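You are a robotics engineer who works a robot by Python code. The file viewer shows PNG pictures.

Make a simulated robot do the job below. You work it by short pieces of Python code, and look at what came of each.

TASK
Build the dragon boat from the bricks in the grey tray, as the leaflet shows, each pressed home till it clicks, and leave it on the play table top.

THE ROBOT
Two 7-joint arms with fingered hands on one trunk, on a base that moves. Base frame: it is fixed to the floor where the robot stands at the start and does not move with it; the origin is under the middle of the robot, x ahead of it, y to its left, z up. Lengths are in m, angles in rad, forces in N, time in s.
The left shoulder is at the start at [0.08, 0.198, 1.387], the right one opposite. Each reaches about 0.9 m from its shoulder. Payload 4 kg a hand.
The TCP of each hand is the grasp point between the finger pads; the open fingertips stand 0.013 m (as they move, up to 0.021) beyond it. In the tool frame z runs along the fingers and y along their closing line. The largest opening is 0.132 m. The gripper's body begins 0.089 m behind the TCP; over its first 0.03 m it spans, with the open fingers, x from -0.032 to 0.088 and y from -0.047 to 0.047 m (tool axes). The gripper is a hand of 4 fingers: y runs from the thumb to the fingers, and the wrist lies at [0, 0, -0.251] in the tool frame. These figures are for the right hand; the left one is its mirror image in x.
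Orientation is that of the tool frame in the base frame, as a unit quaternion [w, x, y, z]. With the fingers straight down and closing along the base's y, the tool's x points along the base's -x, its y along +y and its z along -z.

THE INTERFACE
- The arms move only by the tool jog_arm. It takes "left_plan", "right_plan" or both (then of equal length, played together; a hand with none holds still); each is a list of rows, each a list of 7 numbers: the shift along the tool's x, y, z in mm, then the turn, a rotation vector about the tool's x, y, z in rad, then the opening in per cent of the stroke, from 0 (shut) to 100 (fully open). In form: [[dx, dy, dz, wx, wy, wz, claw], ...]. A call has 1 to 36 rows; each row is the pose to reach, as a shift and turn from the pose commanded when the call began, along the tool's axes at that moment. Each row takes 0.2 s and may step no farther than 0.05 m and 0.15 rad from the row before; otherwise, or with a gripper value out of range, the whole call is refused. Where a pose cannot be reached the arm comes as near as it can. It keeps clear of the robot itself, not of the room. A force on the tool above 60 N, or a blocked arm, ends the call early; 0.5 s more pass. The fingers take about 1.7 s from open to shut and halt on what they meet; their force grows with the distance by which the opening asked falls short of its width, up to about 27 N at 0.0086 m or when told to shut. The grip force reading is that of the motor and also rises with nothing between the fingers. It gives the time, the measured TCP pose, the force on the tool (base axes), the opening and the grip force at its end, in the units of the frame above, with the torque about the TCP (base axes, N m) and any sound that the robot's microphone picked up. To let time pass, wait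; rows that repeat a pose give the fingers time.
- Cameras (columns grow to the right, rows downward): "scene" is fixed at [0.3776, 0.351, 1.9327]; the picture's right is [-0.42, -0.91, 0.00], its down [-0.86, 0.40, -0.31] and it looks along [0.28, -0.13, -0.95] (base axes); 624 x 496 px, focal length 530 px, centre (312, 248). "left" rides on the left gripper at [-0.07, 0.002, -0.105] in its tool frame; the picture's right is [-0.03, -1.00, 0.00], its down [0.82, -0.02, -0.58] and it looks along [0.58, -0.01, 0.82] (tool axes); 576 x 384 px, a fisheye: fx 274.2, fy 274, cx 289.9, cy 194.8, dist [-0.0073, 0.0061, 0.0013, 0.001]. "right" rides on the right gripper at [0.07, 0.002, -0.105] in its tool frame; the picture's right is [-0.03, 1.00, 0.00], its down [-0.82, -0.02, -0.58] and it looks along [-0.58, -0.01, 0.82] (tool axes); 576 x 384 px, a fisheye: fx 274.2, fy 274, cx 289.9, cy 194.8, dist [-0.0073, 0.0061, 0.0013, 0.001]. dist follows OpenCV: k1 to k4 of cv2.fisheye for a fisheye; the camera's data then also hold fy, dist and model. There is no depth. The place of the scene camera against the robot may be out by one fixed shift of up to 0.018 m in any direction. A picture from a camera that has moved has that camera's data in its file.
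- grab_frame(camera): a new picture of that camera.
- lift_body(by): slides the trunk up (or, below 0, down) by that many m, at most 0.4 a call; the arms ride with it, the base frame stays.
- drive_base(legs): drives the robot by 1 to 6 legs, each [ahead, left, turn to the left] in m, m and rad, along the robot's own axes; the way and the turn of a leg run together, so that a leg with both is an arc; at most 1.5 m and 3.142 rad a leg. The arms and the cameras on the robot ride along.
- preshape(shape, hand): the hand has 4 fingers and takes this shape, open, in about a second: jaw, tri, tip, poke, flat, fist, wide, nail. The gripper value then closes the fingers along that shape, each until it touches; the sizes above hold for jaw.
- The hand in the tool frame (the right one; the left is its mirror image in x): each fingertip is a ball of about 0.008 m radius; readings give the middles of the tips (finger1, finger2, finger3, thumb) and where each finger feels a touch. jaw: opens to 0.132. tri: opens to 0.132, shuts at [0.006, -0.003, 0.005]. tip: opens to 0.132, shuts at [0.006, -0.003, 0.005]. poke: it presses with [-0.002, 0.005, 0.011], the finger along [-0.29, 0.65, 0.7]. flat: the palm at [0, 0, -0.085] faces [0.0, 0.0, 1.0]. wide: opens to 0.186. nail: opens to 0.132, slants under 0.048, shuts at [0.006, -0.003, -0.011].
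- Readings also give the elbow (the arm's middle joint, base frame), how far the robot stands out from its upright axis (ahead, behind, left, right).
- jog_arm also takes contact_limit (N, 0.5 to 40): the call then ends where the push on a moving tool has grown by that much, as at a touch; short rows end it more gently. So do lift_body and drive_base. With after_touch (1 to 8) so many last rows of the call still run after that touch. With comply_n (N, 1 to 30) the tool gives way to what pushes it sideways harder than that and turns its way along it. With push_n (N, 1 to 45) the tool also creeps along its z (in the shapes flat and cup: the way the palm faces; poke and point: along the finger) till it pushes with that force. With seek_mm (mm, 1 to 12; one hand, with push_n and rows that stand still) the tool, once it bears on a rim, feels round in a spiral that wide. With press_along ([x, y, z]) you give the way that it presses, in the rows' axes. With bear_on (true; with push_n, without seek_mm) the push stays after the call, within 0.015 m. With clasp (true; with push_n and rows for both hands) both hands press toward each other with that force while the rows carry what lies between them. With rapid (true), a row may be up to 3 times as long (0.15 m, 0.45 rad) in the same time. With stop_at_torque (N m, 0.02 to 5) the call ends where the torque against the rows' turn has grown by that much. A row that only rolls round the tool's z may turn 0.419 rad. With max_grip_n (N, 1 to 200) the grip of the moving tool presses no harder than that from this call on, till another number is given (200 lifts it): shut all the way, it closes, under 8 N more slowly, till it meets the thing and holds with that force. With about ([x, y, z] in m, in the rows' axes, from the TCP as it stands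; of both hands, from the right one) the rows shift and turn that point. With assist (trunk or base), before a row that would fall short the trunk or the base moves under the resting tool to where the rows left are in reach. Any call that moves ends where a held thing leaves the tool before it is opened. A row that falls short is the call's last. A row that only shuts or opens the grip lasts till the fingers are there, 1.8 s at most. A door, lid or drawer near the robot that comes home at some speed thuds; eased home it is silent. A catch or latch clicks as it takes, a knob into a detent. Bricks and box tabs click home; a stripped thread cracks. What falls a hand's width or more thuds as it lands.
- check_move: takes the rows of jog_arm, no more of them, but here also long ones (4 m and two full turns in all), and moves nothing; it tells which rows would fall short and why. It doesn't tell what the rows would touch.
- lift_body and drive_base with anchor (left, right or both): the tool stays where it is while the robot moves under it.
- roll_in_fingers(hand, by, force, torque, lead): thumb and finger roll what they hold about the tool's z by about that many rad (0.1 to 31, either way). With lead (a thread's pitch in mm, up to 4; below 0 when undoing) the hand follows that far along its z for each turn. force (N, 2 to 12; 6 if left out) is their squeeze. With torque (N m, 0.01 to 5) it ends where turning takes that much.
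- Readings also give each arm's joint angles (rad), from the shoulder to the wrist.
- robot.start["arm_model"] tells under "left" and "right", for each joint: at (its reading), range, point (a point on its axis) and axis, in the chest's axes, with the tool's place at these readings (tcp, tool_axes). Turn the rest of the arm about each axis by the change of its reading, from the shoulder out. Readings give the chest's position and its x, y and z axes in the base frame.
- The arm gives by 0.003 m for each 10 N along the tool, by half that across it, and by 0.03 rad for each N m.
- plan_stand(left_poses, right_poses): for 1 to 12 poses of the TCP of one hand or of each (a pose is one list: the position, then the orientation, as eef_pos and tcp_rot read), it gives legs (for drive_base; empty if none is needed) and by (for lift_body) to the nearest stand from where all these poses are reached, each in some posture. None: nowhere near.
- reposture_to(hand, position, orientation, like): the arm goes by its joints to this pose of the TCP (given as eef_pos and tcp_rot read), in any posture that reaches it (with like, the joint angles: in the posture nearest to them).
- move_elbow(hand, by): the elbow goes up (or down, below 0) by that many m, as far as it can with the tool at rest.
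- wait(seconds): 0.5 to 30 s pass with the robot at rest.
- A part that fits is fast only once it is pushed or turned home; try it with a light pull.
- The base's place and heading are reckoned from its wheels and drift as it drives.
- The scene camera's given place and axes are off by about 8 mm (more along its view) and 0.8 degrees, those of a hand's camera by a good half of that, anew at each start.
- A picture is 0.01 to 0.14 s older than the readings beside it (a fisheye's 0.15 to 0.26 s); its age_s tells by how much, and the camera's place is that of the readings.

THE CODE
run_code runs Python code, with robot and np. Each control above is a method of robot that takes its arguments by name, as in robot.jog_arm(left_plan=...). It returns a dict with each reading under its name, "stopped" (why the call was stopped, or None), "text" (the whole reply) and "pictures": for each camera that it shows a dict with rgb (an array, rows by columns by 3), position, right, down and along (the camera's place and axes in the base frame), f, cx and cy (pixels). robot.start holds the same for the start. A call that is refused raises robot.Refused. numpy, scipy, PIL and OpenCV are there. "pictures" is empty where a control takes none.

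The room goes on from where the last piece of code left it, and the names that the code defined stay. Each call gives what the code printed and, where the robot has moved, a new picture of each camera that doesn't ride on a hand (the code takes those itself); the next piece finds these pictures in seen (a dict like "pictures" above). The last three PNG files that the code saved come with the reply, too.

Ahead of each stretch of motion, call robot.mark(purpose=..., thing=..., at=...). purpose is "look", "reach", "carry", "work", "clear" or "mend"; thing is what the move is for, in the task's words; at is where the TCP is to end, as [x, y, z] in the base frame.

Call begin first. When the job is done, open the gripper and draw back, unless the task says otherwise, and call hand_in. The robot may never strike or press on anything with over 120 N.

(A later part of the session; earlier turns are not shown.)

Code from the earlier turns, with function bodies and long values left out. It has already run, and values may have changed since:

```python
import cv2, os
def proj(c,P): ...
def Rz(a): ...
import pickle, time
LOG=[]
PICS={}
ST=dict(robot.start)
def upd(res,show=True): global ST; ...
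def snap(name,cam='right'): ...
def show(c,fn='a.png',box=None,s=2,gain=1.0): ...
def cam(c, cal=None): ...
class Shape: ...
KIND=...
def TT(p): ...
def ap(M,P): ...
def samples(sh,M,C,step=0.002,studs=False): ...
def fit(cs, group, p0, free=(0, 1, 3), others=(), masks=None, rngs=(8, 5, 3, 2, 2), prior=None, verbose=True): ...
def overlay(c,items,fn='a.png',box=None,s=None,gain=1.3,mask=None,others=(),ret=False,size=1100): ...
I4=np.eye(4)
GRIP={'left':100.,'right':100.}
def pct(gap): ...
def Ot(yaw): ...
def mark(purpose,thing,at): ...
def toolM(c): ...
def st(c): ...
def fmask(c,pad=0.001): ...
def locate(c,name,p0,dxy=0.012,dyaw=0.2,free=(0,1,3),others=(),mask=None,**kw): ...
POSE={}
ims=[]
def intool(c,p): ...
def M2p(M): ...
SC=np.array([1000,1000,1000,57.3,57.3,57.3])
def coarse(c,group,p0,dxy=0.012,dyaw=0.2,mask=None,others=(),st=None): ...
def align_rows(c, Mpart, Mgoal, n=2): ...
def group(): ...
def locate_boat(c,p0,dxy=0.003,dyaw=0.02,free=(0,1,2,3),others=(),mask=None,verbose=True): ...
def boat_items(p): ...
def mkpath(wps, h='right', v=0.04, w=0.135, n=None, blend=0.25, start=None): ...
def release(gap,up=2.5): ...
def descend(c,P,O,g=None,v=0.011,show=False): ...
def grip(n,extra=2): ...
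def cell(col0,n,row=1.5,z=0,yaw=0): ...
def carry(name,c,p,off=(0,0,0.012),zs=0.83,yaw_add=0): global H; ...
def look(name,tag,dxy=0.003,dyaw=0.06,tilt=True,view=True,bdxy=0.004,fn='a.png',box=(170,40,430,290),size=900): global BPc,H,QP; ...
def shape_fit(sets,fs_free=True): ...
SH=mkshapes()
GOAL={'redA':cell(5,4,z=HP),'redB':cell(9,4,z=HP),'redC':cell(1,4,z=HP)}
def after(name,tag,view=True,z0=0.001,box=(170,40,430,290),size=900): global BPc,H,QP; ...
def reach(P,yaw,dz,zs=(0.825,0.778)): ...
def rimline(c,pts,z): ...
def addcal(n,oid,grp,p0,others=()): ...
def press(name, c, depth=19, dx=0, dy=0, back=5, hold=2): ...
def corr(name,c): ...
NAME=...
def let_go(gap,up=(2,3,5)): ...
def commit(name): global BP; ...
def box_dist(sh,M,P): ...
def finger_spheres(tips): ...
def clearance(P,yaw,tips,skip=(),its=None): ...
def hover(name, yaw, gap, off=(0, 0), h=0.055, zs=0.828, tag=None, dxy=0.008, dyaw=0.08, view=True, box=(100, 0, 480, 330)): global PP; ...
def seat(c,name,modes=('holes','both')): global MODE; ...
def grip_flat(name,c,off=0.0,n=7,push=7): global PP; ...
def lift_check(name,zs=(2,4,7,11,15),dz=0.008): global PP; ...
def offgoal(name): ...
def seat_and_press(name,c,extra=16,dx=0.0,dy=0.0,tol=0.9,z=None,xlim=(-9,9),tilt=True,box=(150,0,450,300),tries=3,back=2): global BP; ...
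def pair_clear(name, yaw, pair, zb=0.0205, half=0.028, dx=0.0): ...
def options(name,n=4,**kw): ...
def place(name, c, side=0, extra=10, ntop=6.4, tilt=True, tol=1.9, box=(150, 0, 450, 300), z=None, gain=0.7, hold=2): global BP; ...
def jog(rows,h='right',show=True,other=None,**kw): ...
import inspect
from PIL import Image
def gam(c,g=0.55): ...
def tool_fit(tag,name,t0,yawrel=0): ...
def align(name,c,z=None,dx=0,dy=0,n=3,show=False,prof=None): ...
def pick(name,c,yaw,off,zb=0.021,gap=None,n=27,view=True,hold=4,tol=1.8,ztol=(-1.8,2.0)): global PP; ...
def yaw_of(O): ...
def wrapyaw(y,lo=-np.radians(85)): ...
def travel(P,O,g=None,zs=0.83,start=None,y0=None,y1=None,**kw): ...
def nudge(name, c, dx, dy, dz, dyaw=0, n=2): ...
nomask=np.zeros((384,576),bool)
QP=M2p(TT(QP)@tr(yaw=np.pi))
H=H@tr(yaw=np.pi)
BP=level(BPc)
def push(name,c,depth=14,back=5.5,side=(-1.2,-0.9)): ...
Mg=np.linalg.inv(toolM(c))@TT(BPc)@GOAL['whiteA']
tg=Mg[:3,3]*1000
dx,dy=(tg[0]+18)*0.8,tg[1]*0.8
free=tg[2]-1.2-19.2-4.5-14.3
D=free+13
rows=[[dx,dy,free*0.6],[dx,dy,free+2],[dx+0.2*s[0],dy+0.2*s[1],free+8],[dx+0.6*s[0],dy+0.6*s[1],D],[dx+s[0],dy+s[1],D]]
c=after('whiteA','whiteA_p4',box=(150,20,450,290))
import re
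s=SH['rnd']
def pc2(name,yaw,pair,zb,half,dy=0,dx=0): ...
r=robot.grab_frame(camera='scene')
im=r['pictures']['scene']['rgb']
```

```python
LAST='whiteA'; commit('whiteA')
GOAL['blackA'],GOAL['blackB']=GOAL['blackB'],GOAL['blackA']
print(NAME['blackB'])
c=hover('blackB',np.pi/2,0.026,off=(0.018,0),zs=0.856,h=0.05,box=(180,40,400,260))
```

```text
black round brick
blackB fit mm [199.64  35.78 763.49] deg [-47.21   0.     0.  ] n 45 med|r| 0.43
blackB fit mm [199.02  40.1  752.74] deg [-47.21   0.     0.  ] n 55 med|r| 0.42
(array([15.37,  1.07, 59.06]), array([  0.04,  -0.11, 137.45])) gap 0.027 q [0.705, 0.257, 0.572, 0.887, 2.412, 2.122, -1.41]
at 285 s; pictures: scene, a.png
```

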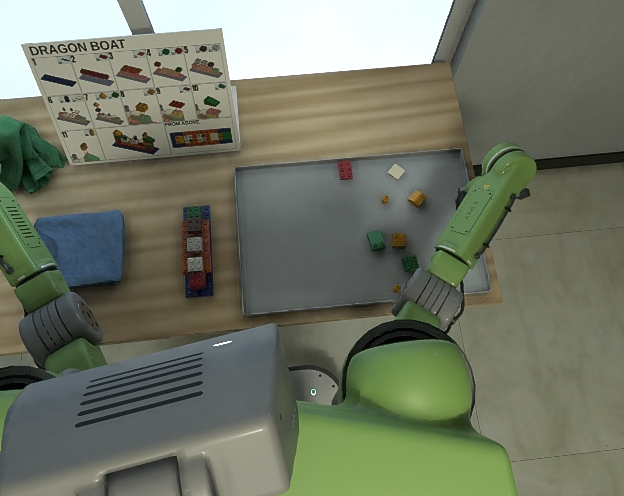

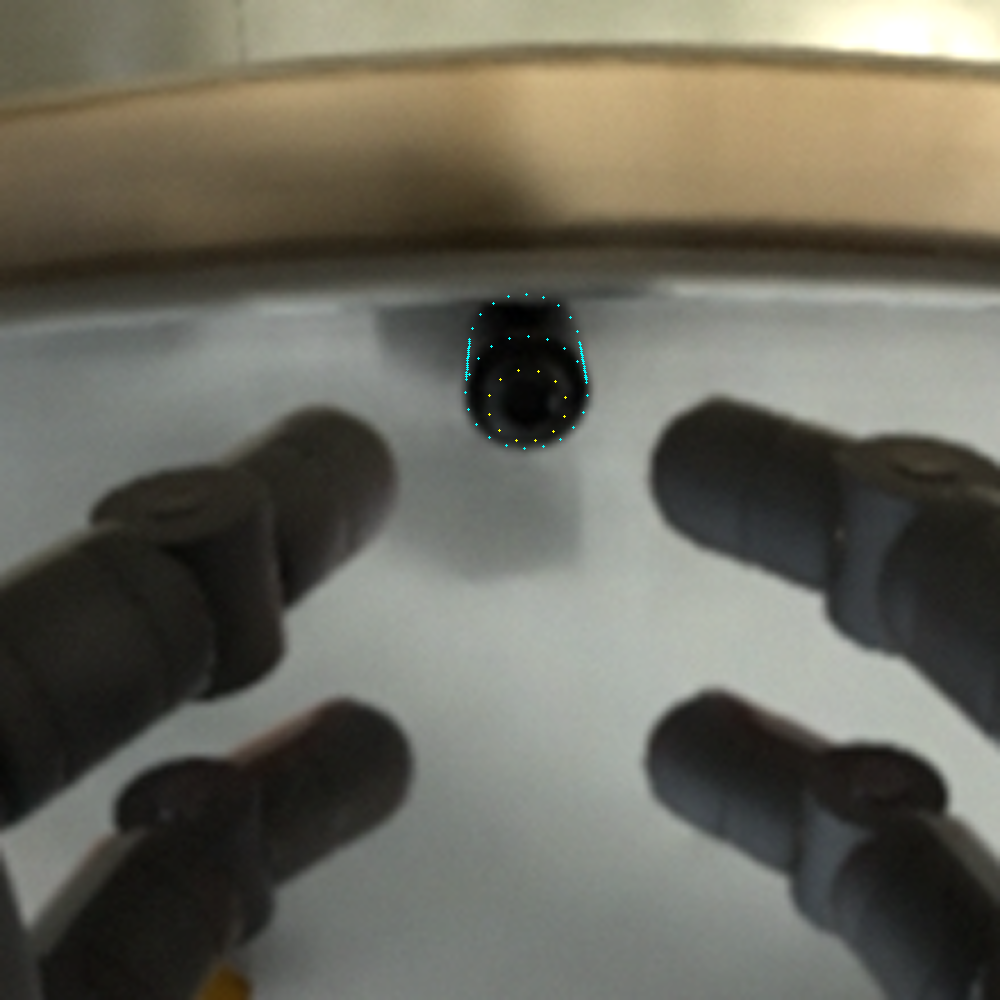

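```python
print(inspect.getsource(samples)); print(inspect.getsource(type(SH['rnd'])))
ims=[]
for tag,nm,zf in[('whiteB_0','coneA',0.76394),('brown_0','coneA',0.7615),('brown_0','blackB',0.7615),('red22_1','blackB',0.7625),('blackB_0','blackB',0.7625),('greenA_0','coneB',0.763)]:
    cc=PICS[tag]; p=POSE[nm].copy(); p[2]=zf
    uv=proj(cam(cc),(p[:3]+[0,0,0.01])[None])[0]; x,y=int(uv[0]),int(uv[1]); print(tag,nm,x,y)
    if 30<x<546 and 30<y<354:
        ims.append(cv2.resize(np.clip(gam(cc,0.6)['rgb'][y-30:y+30,x-30:x+30]*1.15,0,255).astype(np.uint8),(480,480),interpolation=cv2.INTER_CUBIC))
while len(ims)<6: ims.append(np.zeros((480,480,3),np.uint8))
Image.fromarray(np.vstack([np.hstack(ims[:3]),np.hstack(ims[3:6])])).save('a.png')
```

```text
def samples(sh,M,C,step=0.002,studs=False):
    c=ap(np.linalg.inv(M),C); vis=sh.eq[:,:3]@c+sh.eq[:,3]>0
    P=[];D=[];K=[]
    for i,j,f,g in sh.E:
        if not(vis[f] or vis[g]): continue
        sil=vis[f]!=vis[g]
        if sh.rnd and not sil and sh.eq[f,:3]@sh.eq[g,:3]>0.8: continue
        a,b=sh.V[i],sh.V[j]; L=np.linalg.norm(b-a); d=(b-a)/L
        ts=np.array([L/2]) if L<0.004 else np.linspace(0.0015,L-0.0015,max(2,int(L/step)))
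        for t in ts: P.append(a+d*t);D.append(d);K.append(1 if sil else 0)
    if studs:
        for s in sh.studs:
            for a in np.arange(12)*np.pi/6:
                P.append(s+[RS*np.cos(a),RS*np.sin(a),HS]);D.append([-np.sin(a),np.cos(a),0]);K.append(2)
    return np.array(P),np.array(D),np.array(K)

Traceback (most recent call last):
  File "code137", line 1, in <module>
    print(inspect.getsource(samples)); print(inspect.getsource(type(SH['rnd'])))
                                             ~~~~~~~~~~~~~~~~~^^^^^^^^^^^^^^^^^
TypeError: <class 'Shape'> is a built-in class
at 285 s; pictures: none, as the robot has not moved
```

```python
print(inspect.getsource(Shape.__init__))
ims=[]
for tag,nm,zf in[('whiteB_0','coneA',0.76394),('brown_0','coneA',0.7615),('brown_0','blackB',0.7615),('red22_1','blackB',0.7625),('blackB_0','blackB',0.7625),('greenA_0','coneB',0.763),('greenA_0','blackA',0.763),('rC0','coneB',0.763),('rC0','blackA',0.763)]:
    cc=PICS[tag]; p=POSE[nm].copy(); p[2]=zf
    uv=proj(cam(cc),(p[:3]+[0,0,0.01])[None])[0]; x,y=int(uv[0]),int(uv[1]); print(tag,nm,x,y)
    if 30<x<546 and 30<y<354:
        ims.append(cv2.resize(np.clip(gam(cc,0.6)['rgb'][y-30:y+30,x-30:x+30]*1.15,0,255).astype(np.uint8),(420,420),interpolation=cv2.INTER_CUBIC))
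while len(ims)<9: ims.append(np.zeros((420,420,3),np.uint8))
Image.fromarray(np.vstack([np.hstack(ims[:3]),np.hstack(ims[3:6]),np.hstack(ims[6:9])])).save('a.png')
```

```text
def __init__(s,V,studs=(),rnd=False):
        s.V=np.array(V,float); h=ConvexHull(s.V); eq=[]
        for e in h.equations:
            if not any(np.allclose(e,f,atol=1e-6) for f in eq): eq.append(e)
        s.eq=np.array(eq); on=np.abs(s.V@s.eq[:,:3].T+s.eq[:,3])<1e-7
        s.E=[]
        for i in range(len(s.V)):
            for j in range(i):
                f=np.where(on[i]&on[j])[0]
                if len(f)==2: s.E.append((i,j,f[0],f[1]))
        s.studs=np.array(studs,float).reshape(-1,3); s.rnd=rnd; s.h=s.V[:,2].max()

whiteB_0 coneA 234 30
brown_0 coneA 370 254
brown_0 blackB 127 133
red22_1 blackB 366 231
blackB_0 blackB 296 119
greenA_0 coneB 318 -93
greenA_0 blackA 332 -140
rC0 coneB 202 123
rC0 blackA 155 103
at 285 s; pictures: a.png
```

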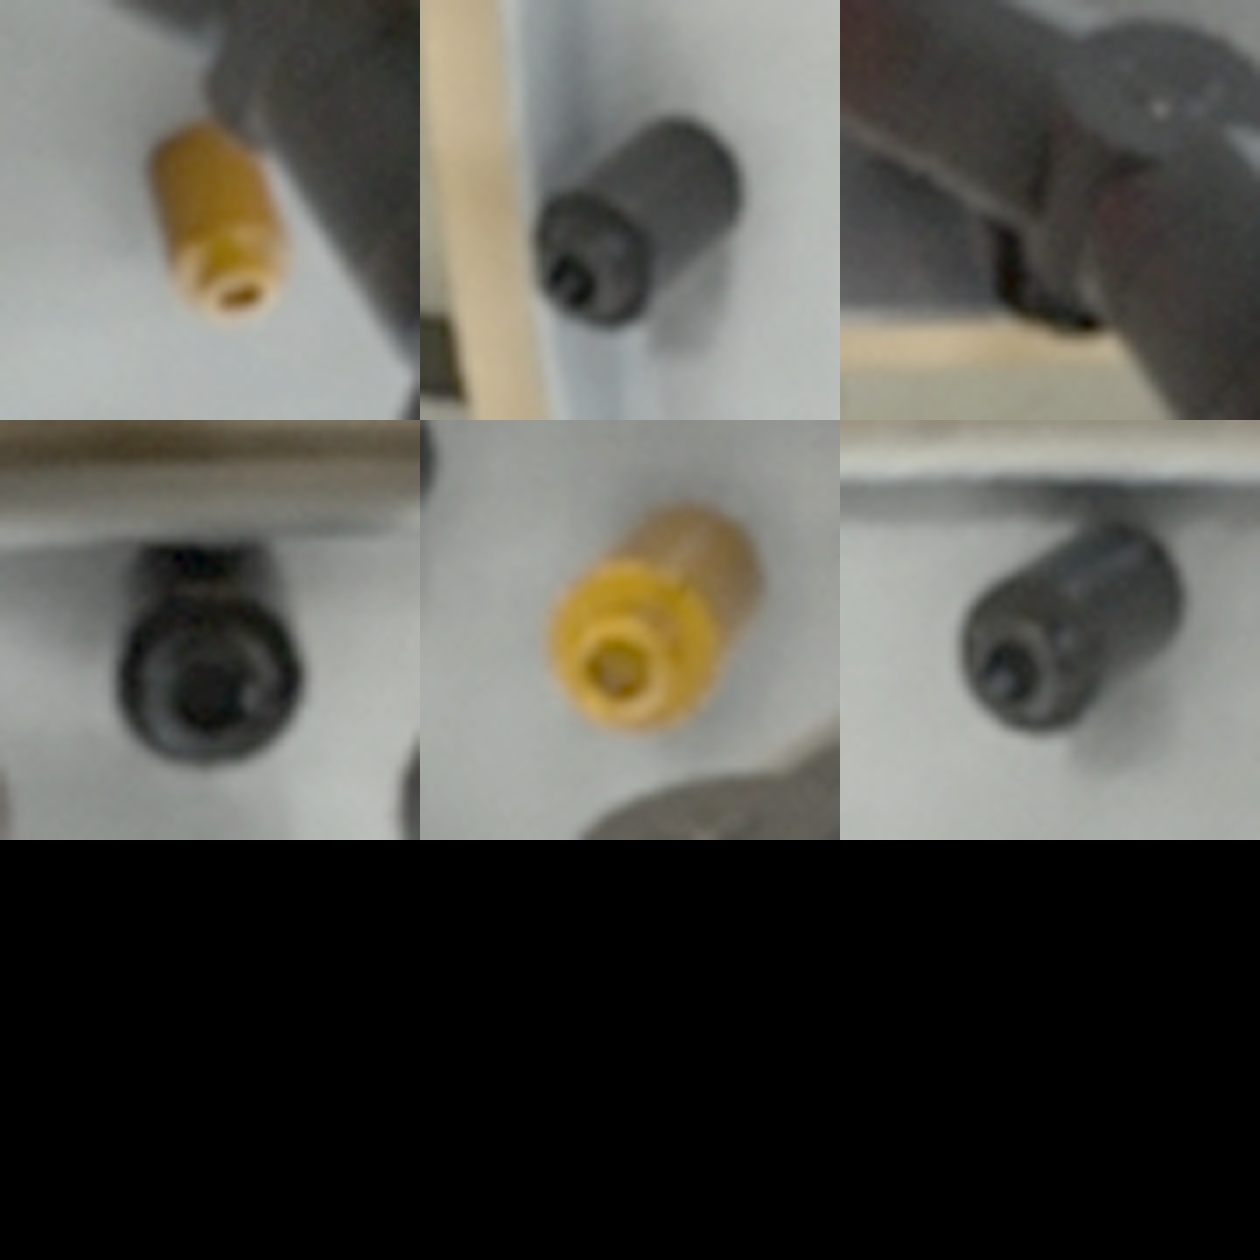

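```python
def rshape(R,h=0.0192,n=24):
    a=np.arange(n)*2*np.pi/n; V=np.vstack([np.c_[R*np.cos(a),R*np.sin(a),np.full(n,z)] for z in(0,h)]); return Shape(V,[[0,0,h]],True)
print(len(SH['rnd'].V))
q=locate(PICS['rC0'],'redC',POSE['redC'],0.006,0.05,free=(0,1,2,3)); zC=q[2]
q=locate(PICS['brown_0'],'greenB',POSE['greenB'],0.006,0.05,free=(0,1,2,3)); zB=q[2]
for tag,nm,zf in[('whiteB_0','coneA',0.76394),('brown_0','blackB',zB),('rC0','coneB',zC),('rC0','blackA',zC),('blackB_0','blackB',0.7625)]:
    cc=PICS[tag]; out=[]
    for R in(0.0072,0.0074,0.0076,0.0078):
        s=rshape(R); p=POSE[nm].copy(); p[2]=zf; mk=fmask(cc)
        q=coarse(cc,[(s,I4)],p,0.006,0,mask=mk); q=fit(cc,[(s,I4)],q,free=(0,1),rngs=(3,2),masks=mk,verbose=False); q0=q.copy()
        q=fit(cc,[(s,I4)],q,free=(0,1,2),rngs=(2,2,2),masks=mk,verbose=False); out.append(round((q[2]-zf)*1000,1))
    print(tag,nm,out,(q0[:3]*1000).round(1))
```

```text
40
redC fit mm [ 72.51 299.99 763.04] deg [9.27 0.   0.  ] n 213 med|r| 0.12
greenB fit mm [110.92 198.5  760.46] deg [-84.44   0.     0.  ] n 139 med|r| 0.14
whiteB_0 coneA [np.float64(5.4), np.float64(1.5), np.float64(-2.3), np.float64(-5.9)] [276.9 234.9 763.9]
brown_0 blackB [np.float64(2.2), np.float64(-0.3), np.float64(-2.8), np.float64(-5.9)] [200.2  35.1 760.5]
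rC0 coneB [np.float64(2.1), np.float64(-0.7), np.float64(-3.5), np.float64(-6.4)] [ 54.7 240.2 763. ]
rC0 blackA [np.float64(2.0), np.float64(-1.7), np.float64(-4.9), np.float64(-8.0)] [ 45.  206.7 763. ]
blackB_0 blackB [np.float64(0.9), np.float64(-2.7), np.float64(-6.9), np.float64(-11.0)] [199.5  36.1 762.5]
at 285 s; pictures: none, as the robot has not moved
```

```python
SH['rnd']=rshape(0.00738)
POSE['blackA'][:2]=0.0460,0.2055; POSE['coneB'][:2]=0.0557,0.2390
PP=locate(c,'blackB',np.r_[0.1995,0.0365,0.761,0,0,0],0.003,0,free=(0,1,2)); print(intool(c,PP))
def go_down(name,c,yaw,off,zb,gap=None,zf=None):
    global PP
    sh=SH[KIND[name]]; fr=(0,1,2) if sh.rnd else (0,1,2,3)
    P=PP[:3]+Rz(yaw)@[off[0],off[1],0]; P[2]=(0.5*(PP[2]+0.7635) if zf is None else zf)+zb
    descend(c,P,Ot(yaw),None if gap is None else pct(gap)); time.sleep(0.25)
    c=snap(name+'_1'); PP=locate(c,name,PP,0.004,0 if sh.rnd else 0.02,free=fr); t,r=intool(c,PP); print('open',t,r,ST['right_force'],(st(c)[0]*1000).round(1))
    overlay(gam(c,0.7),[(sh,TT(PP))],'a.png',gain=1.25,box=(180,50,420,270),size=900)
    return c
c=go_down('blackB',c,np.pi/2,(0.018,0),0.021)
```

```text
blackB fit mm [199.16  37.36 760.05] deg [0. 0. 0.] n 61 med|r| 0.33
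(array([18.12,  0.96, 51.75]), array([ 0.07, -0.08, 90.24]))
blackB fit mm [198.3   35.41 763.51] deg [0. 0. 0.] n 49 med|r| 0.31
open [20.88  0.76 21.33] [ 0.03 -0.16 90.09] [0.4, 0.2, -0.1] [199.1  56.3 784.8]
at 286 s; pictures: scene, a.png
```

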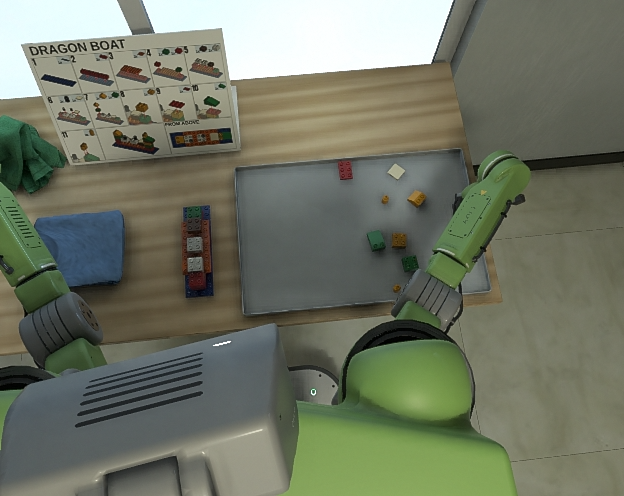

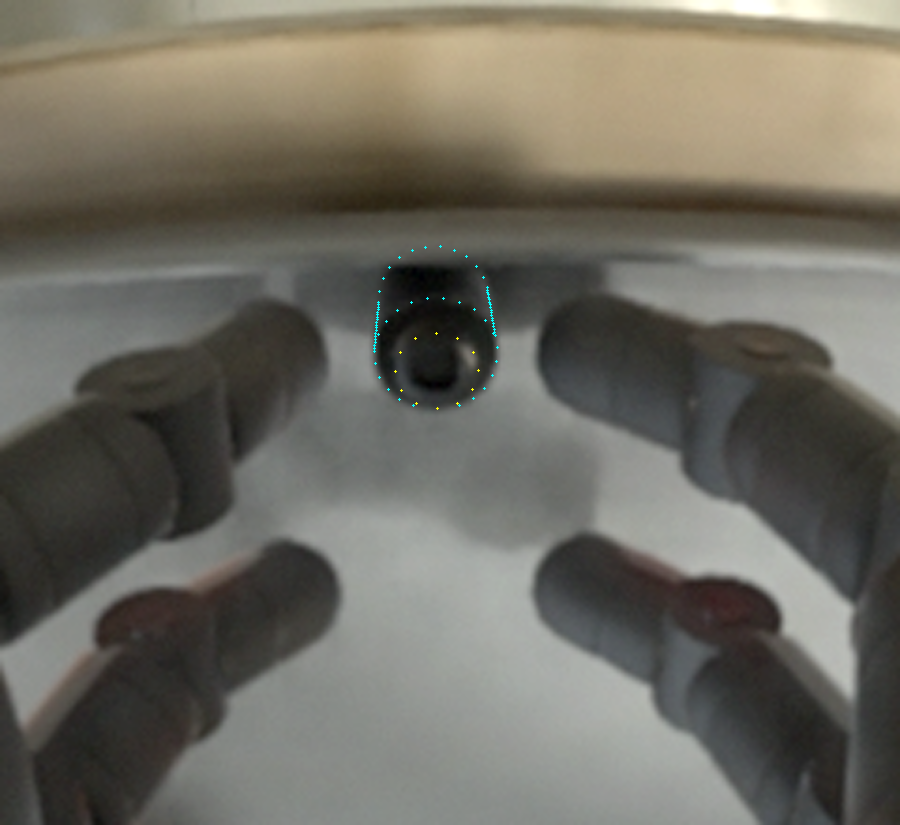

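```python
def tipview(c,items=(),box=(200,90,400,240),s=5,fn='a.png'):
    im=cv2.resize(np.clip(gam(c,0.6)['rgb'][box[1]:box[3],box[0]:box[2]]*1.2,0,255).astype(np.uint8),None,fx=s,fy=s,interpolation=cv2.INTER_CUBIC); cc=cam(c)
    def dot(W,col,r=1):
        for u,v in proj(cc,W): cv2.circle(im,(int(round((u-box[0]+0.5)*s-0.5)),int(round((v-box[1]+0.5)*s-0.5))),r,col,-1)
    for t in c['tips']:
        W=ap(toolM(c),t); d=W-cc['position']; d/=np.linalg.norm(d); e1=np.cross(d,[0,1,0.1]); e1/=np.linalg.norm(e1); e2=np.cross(d,e1); a=np.arange(40)*np.pi/20
        dot(W+0.008*(np.outer(np.cos(a),e1)+np.outer(np.sin(a),e2)),(255,0,0)); dot(W[None],(255,0,0),3)
    for sh,M in items:
        P,D,K=samples(sh,M,cc['position'],0.001,True); dot(ap(M,P),(0,255,255))
    Image.fromarray(im).save(fn)
tipview(c,[(SH['rnd'],TT(PP))]); print(c['tips'])
```

```text
[[ 0.0184  0.0203  0.0048]
 [-0.018   0.021   0.0054]
 [-0.0176 -0.0206  0.0057]
 [ 0.0174 -0.0207  0.0047]]
at 286 s; pictures: a.png
```

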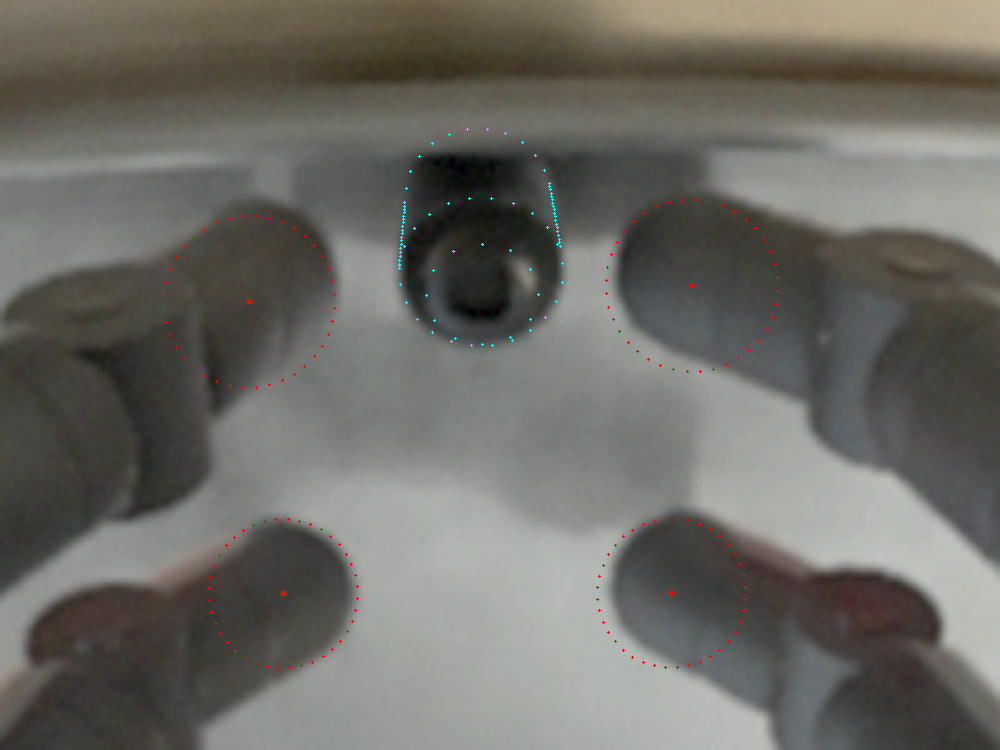

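```python
g=GRIP['right']; jog([[2.2,0,0,0,0,0,g]]*2,show=False); time.sleep(0.25)
c=snap('blackB_1b'); PP=locate(c,'blackB',PP,0.003,0,free=(0,1,2)); t,r=intool(c,PP); print(t)
if 17.3<t[0]<19.8 and 19.5<t[2]<23:
    jog([[0,0,0,0,0,0,0]]*4,max_grip_n=14); time.sleep(0.2)
    c=snap('blackB_2'); PP=locate(c,'blackB',PP,0.003,0,free=(0,1,2),mask=nomask); print(intool(c,PP))
tipview(c,[(SH['rnd'],TT(PP))])
```

```text
blackB fit mm [198.74  32.48 764.38] deg [0. 0. 0.] n 46 med|r| 0.42
[20.34  0.19 19.35]
at 287 s; pictures: scene, a.png
```

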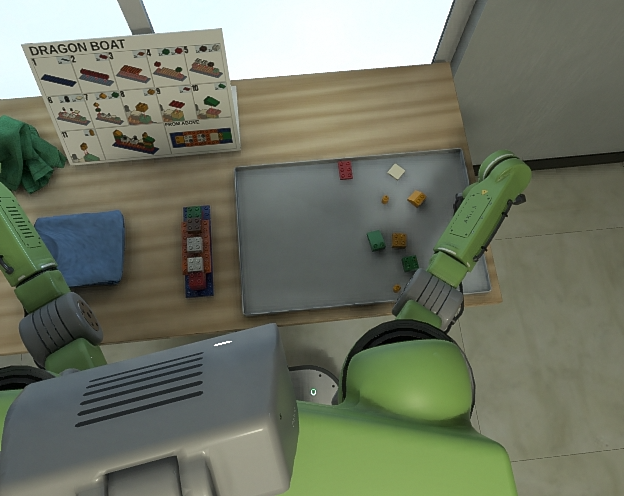

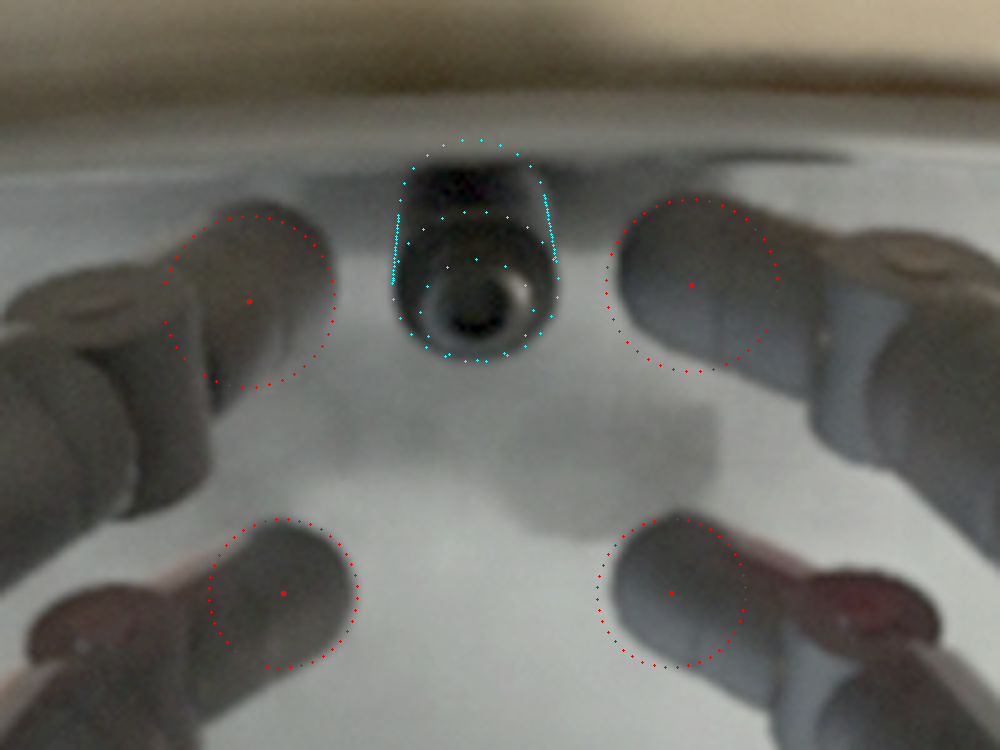

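```python
GOAL['blackA'],GOAL['blackB']=GOAL['blackB'],GOAL['blackA']; print(M2p(GOAL['blackB'])*SC)
jog([[0,0,0,0,0,0,0]]*4,max_grip_n=14); time.sleep(0.2)
c=snap('blackB_2'); PP=locate(c,'blackB',PP,0.002,0,free=(0,1),mask=nomask); print(intool(c,PP))
tipview(c,[(SH['rnd'],TT(PP))])
```

```text
[ 7.91  7.91 51.2   0.    0.    0.  ]
clock: 288.0 | right_force: [0.0, 0.7, -0.5] | right_mean force: [-0.01, 0.14, 0.15] | right_moment: [0.01, 0.01, -0.01] | right_finger_gap: 0.0086 | right_finger_force: 5.2 | right_fingertips: [[0.0186, 0.0162, 0.0053], [-0.0188, 0.0061, 0.0061], [-0.0185, -0.0066, 0.0065], [0.0182, -0.0153, 0.0046]] | right_touch: [-, -, -, [0.0234, -0.0118, 0.006]] | right joints allow a turn about the tool's z of: [4.363, -1.745] | stops so far: 1
   tcp(table) [0.1977 0.0503 0.7847] yaw 71.04 zaxis [-0.0044 -0.0007 -1.    ] q [0.71, 0.293, 0.489, 0.857, 2.477, 2.007, -1.351]
blackB fit mm [198.14  34.86 764.38] deg [0. 0. 0.] n 52 med|r| 0.63
(array([17.86,  0.83, 19.73]), array([ 0.15, -0.15, 90.16]))
at 288 s; pictures: scene, a.png
```

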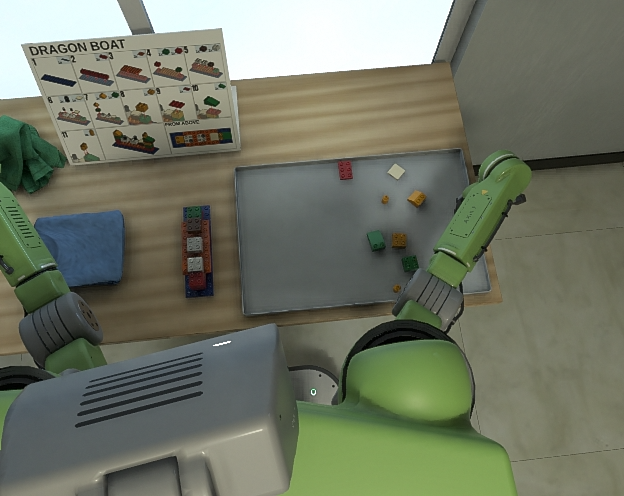

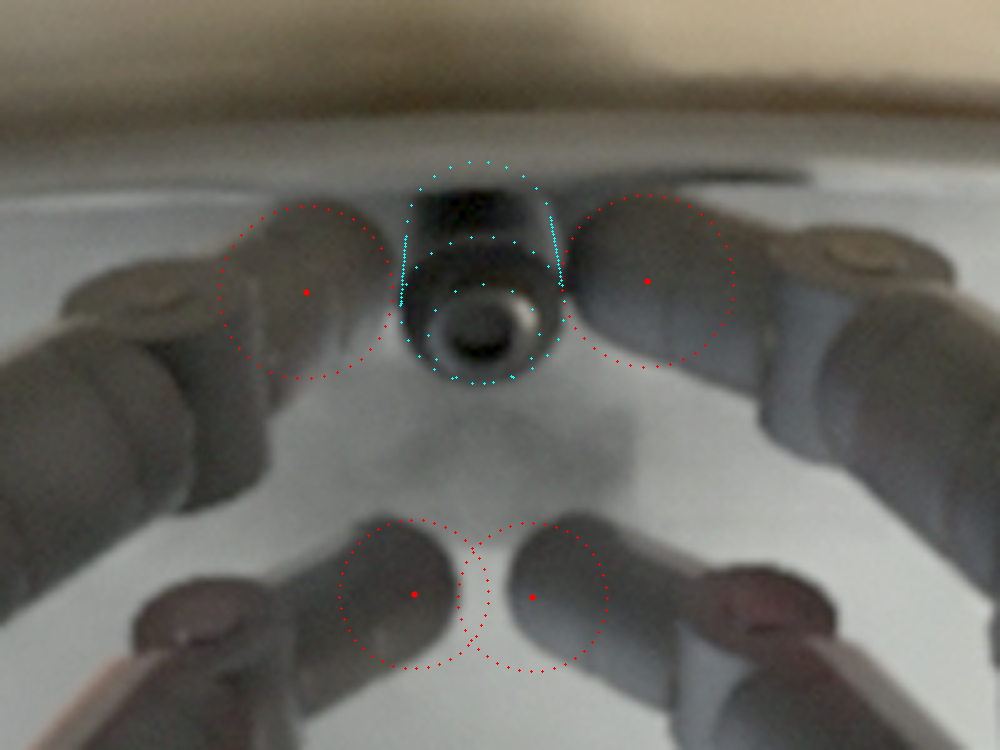

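```python
r=robot.grab_frame(camera='right'); print(r['text'][:600])
c=snap('blackB_2'); PP=locate(c,'blackB',PP,0.002,0,free=(0,1),mask=nomask); print(intool(c,PP))
tipview(c,[(SH['rnd'],TT(PP))])
```

```text
taken
blackB fit mm [198.13  34.88 764.38] deg [0. 0. 0.] n 50 med|r| 0.52
(array([17.83,  0.84, 19.73]), array([ 0.15, -0.15, 90.16]))
at 288 s; pictures: a.png
```

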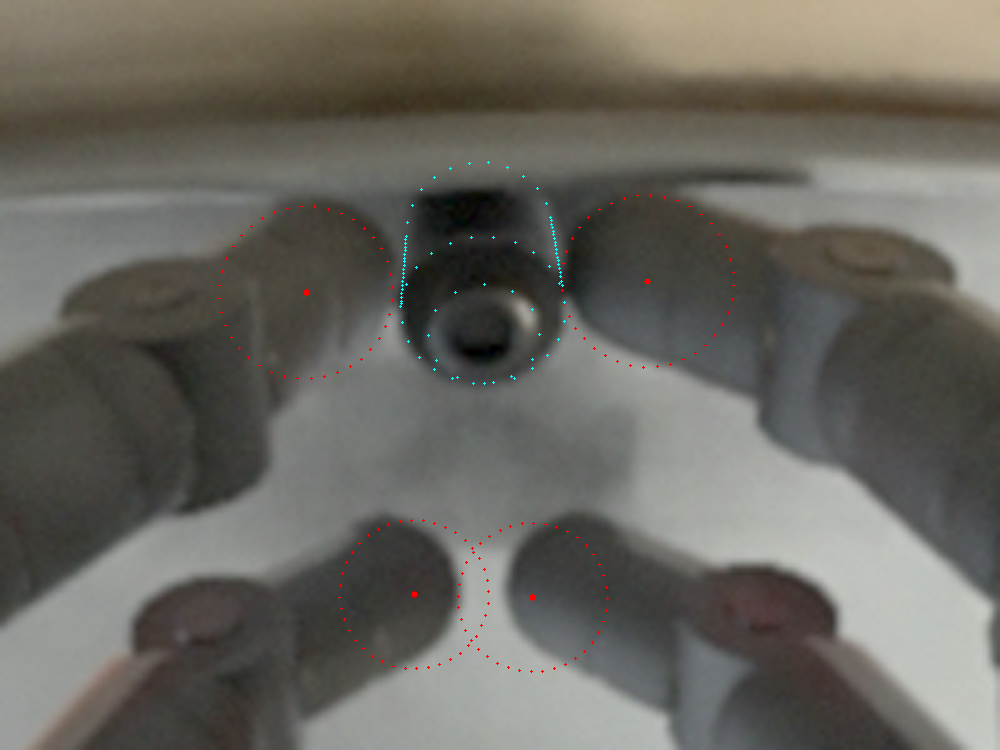

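```python
def settle(show=False):
    res=robot.wait(seconds=0.5); LOG.append(res['text']); upd(res,show); return res
settle(True)
c=snap('blackB_2'); PP=locate(c,'blackB',PP,0.002,0,free=(0,1),mask=nomask); print(intool(c,PP))
tipview(c,[(SH['rnd'],TT(PP))])
```

```text
clock: 288.5 | right_force: [-0.1, 0.0, 0.0] | right_mean force: [0.41, 0.06, -0.06] | right_moment: [0.01, -0.02, -0.02] | right_finger_gap: 0.0074 | right_finger_force: 6.9 | right_fingertips: [[0.0178, 0.0142, 0.0052], [-0.0179, 0.0061, 0.0053], [-0.0177, -0.0062, 0.0051], [0.0182, -0.0129, 0.0042]] | right_touch: [[0.018, 0.0078, 0.0043], -, -, [0.0171, -0.0074, 0.0057]] | stops so far: 1
   tcp(table) [0.1977 0.0503 0.7846] yaw 71.04 zaxis [-0.0028  0.0005 -1.    ] q [0.71, 0.293, 0.489, 0.857, 2.477, 2.007, -1.351]
blackB fit mm [197.97  35.49 764.38] deg [0. 0. 0.] n 44 med|r| 0.6
(array([17.21,  0.9 , 19.73]), array([ 0.16, -0.14, 90.16]))
at 289 s; pictures: scene, a.png
```

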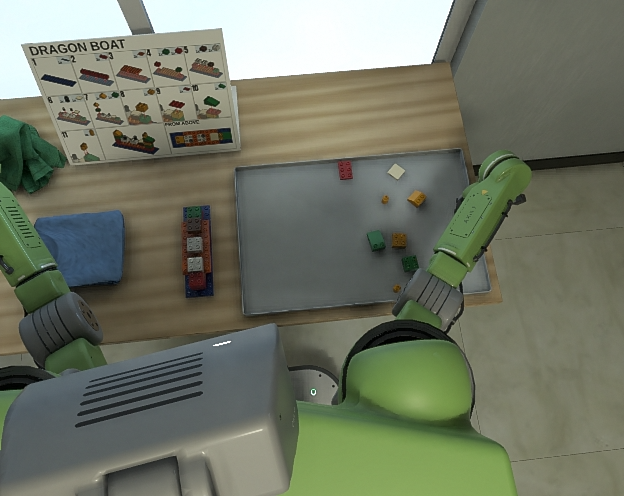

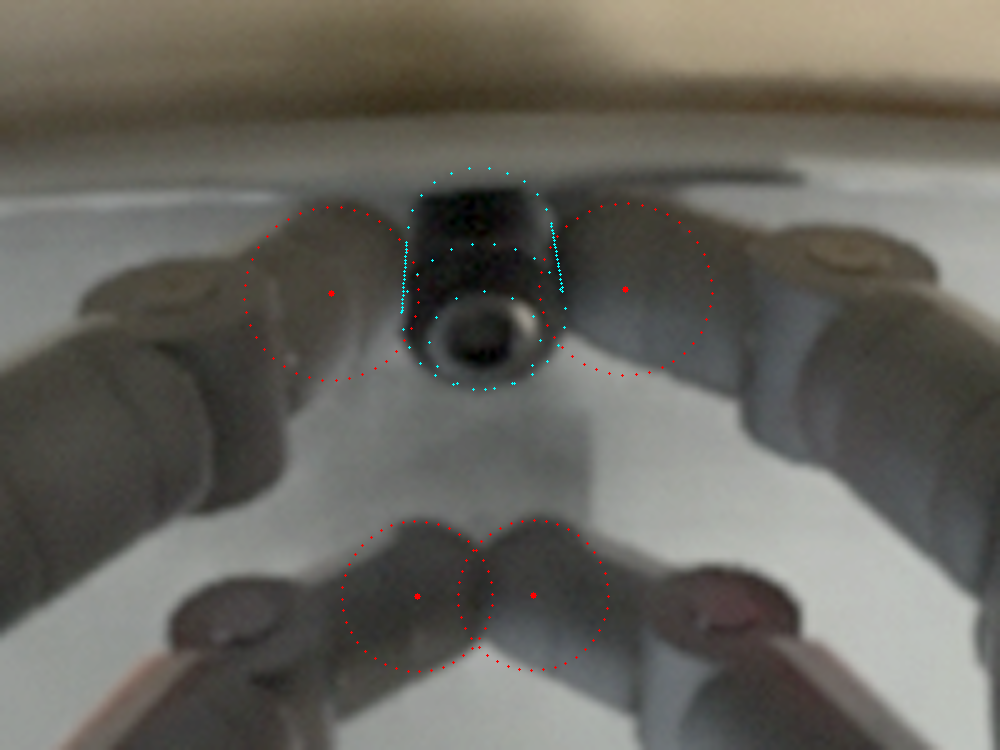

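```python
PP[3]=np.radians(45.0)+ (yaw_of(st(c)[1])-np.pi/2)
mark('carry',NAME['blackB'],(TT(BP)@GOAL['blackB'])[:3,3]+[0.013,0.013,0.02])
carry('blackB',c,PP,off=(0,0,0.014),zs=0.85); settle(True)
c=snap('blackB_3'); q=M2p(toolM(c)@H)
b=locate_boat(c,BP,0.007,0.02,others=[(SH['rnd'],TT(q))]); BPc=b
tipview(c,[(SH['rnd'],TT(q))]); overlay(c,boat_items(b)+[(SH['rnd'],TT(q))],'b.png',gain=1.5,box=(120,0,480,280),size=1000)
```

```text
target yaw 46.2
clock: 293.0 | right_force: [0.5, -0.2, -0.5] | right_moment: [-0.03, -0.02, -0.01] | right_finger_gap: 0.0071 | right_finger_force: 6.3 | right_fingertips: [[0.0177, 0.0133, 0.0054], [-0.0178, 0.0058, 0.0042], [-0.0181, -0.0048, 0.0039], [0.0176, -0.0118, 0.0045]] | right_touch: [[0.0181, 0.0074, 0.0046], -, -, [0.0171, -0.0076, 0.005]] | right joints allow a turn about the tool's z of: [2.269, -3.84] | stops so far: 1
   tcp(table) [0.2177 0.7136 0.8434] yaw 26.93 zaxis [ 0.0029 -0.0034 -1.    ] q [-0.681, 0.52, 0.243, 1.03, 2.332, 2.243, 0.668]
clock: 293.5 | right_force: [0.3, 0.0, 0.0] | right_mean force: [-0.09, 0.08, -0.22] | right_moment: [0.02, -0.01, -0.02] | right_finger_gap: 0.0072 | right_finger_force: 6.2 | right_fingertips: [[0.0177, 0.0133, 0.0054], [-0.0178, 0.0058, 0.0042], [-0.0179, -0.0062, 0.0037], [0.0178, -0.0131, 0.0049]] | right_touch: [[0.0182, 0.0083, 0.0055], -, -, [0.0168, -0.0074, 0.0051]] | stops so far: 1
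   tcp(table) [0.2173 0.7136 0.8438] yaw 26.82 zaxis [ 0.0063 -0.0006 -1.    ] q [-0.679, 0.515, 0.246, 1.037, 2.335, 2.244, 0.667]
boat fit mm [193.88 688.06 760.22] deg [0.9 0.  0. ] n 769 med|r| 0.29
at 293 s; pictures: scene, a.png, b.png
```

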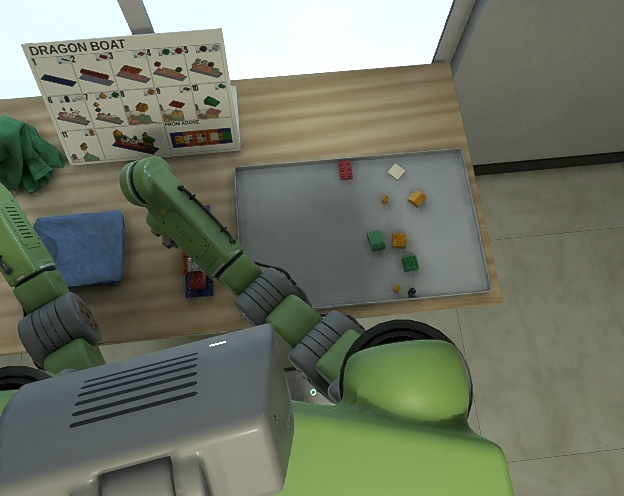

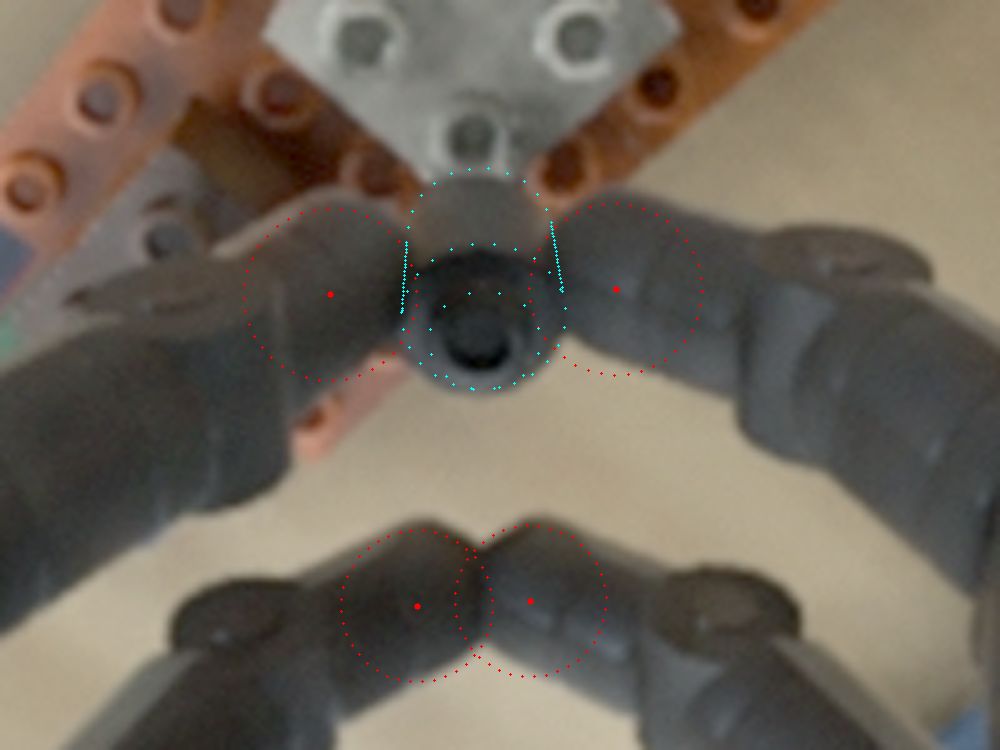

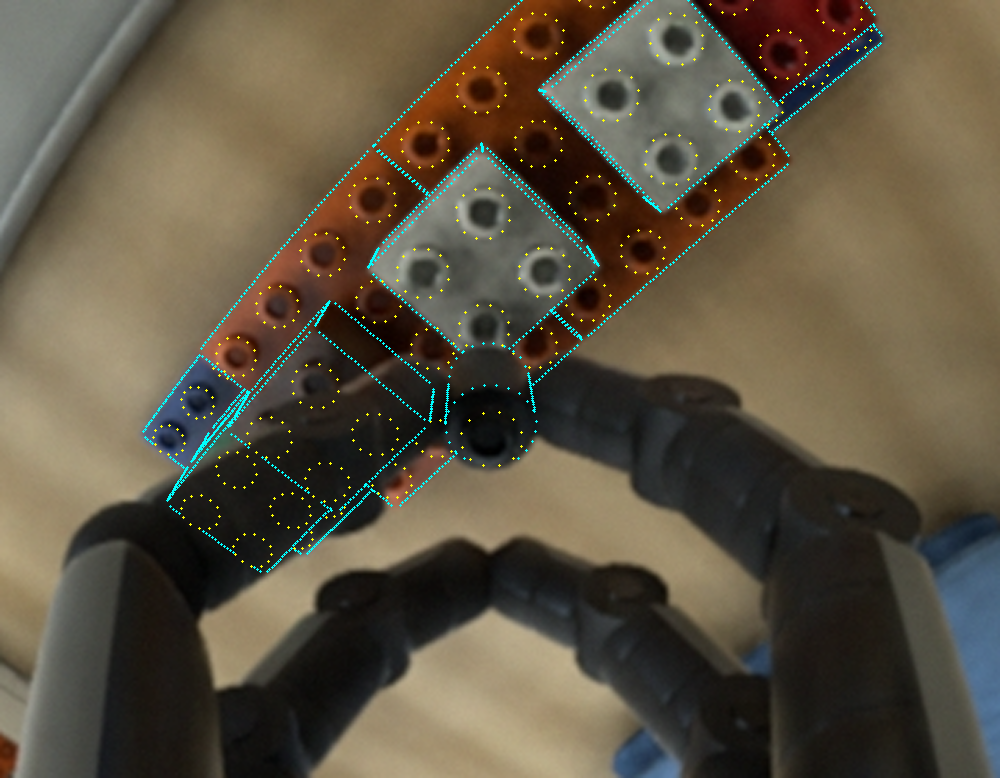

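```python
def look_r(name,tag,view=True,free=(0,1)):
    global H,BPc,QP
    c=snap(tag); s=SH['rnd']; p=M2p(toolM(c)@H)
    p=coarse(c,[(s,I4)],p,0.0015,0,mask=nomask); p=fit(c,[(s,I4)],p,free=free,rngs=(2,2),masks=nomask,verbose=False,prior=[1,1,0.001,1,1,1])
    b=locate_boat(c,BPc,0.004,0.02,others=[(s,TT(p))]); BPc=b; QP=p
    print('   off goal',offgoal(name)[:3].round(2),'in tool',intool(c,p)[0],'F',ST['right_force'],'grip',ST['right_finger_force'],ST.get('right_touch'))
    if view: tipview(c,[(s,TT(p))]+[(s,TT(b)@GOAL[name])][:0],box=(220,70,370,190),s=7)
    return c
c=look_r('blackB','blackB_4',view=False); o=offgoal('blackB')
def slide(name,c,dx,dy,dz,prof,**kw):
    d=toolM(c)[:3,:3].T@Rz(BPc[3])@[dx,dy,0]; g=GRIP['right']
    return jog([[d[0]*a,d[1]*a,-dz*b,0,0,0,g] for a,b in prof],show=False,**kw)
slide('blackB',c,-o[0],-o[1],6.3-o[2],[(0.7,0.15),(1,0.6),(1,1)],max_grip_n=22); settle()
c=look_r('blackB','blackB_5')
```

```text
boat fit mm [193.87 688.06 760.27] deg [0.9 0.  0. ] n 765 med|r| 0.29
   off goal [ 5.28  5.73 12.96] in tool [16.59  0.45 19.74] F [0.3, 0.0, 0.0] grip 6.2 [[0.0182, 0.0083, 0.0055], None, None, [0.0168, -0.0074, 0.0051]]
boat fit mm [192.53 687.46 759.2 ] deg [0.77 0.   0.  ] n 978 med|r| 0.33
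   off goal [ 0.93 -2.6   7.59] in tool [16.37  0.64 19.74] F [-0.5, 0.3, -0.4] grip 9.9 [[0.0167, 0.0076, 0.0054], None, None, [0.017, -0.0072, 0.005]]
at 295 s; pictures: scene, a.png
```

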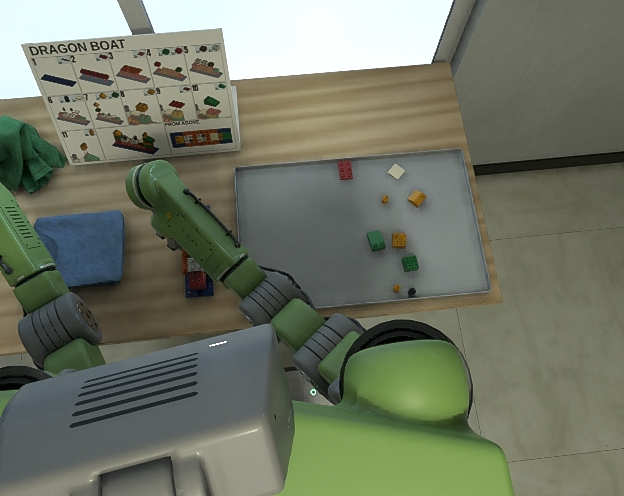

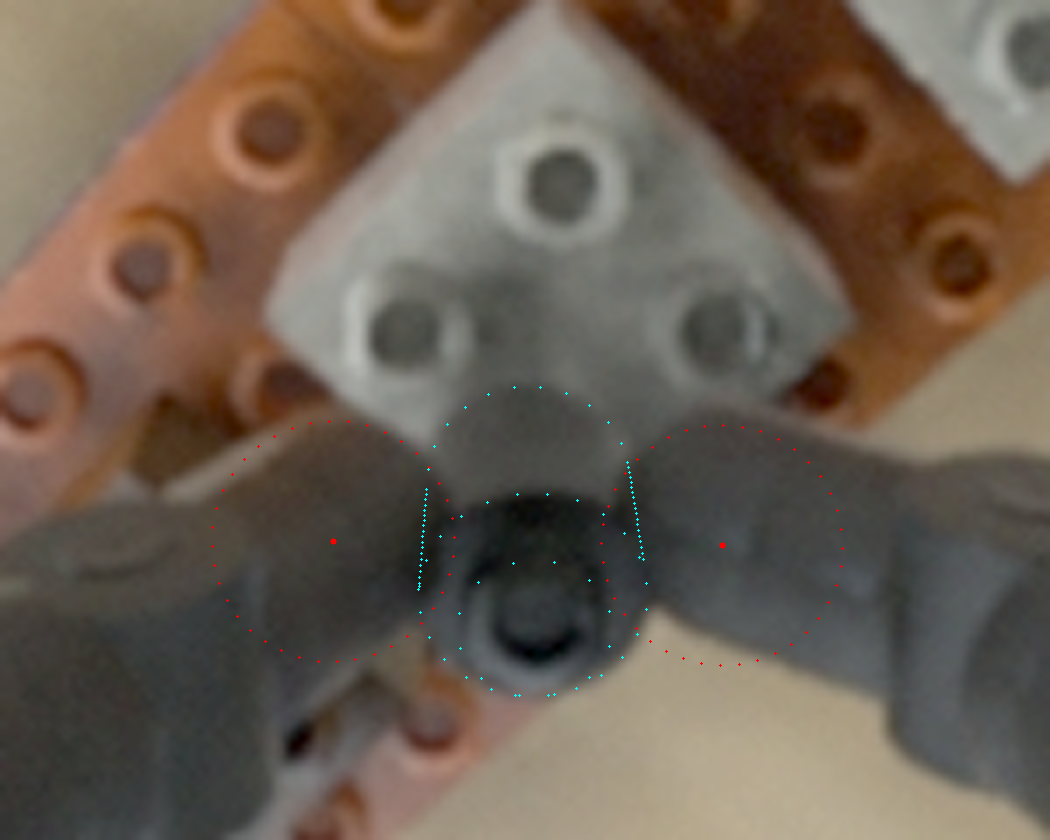

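```python
o=offgoal('blackB')
slide('blackB',c,-0.8*o[0],-0.8*o[1],5.6-o[2],[(1,0.4),(1,1)]); settle()
c=look_r('blackB','blackB_6')
```

```text
boat fit mm [194.1  688.71 759.74] deg [0.71 0.   0.  ] n 971 med|r| 0.27
   off goal [ 0.82 -0.7   6.1 ] in tool [16.35  0.64 19.74] F [-1.0, 0.1, 0.4] grip 9.7 [[0.0175, 0.0081, 0.005], None, None, [0.0178, -0.0068, 0.0055]]
at 297 s; pictures: scene, a.png
```

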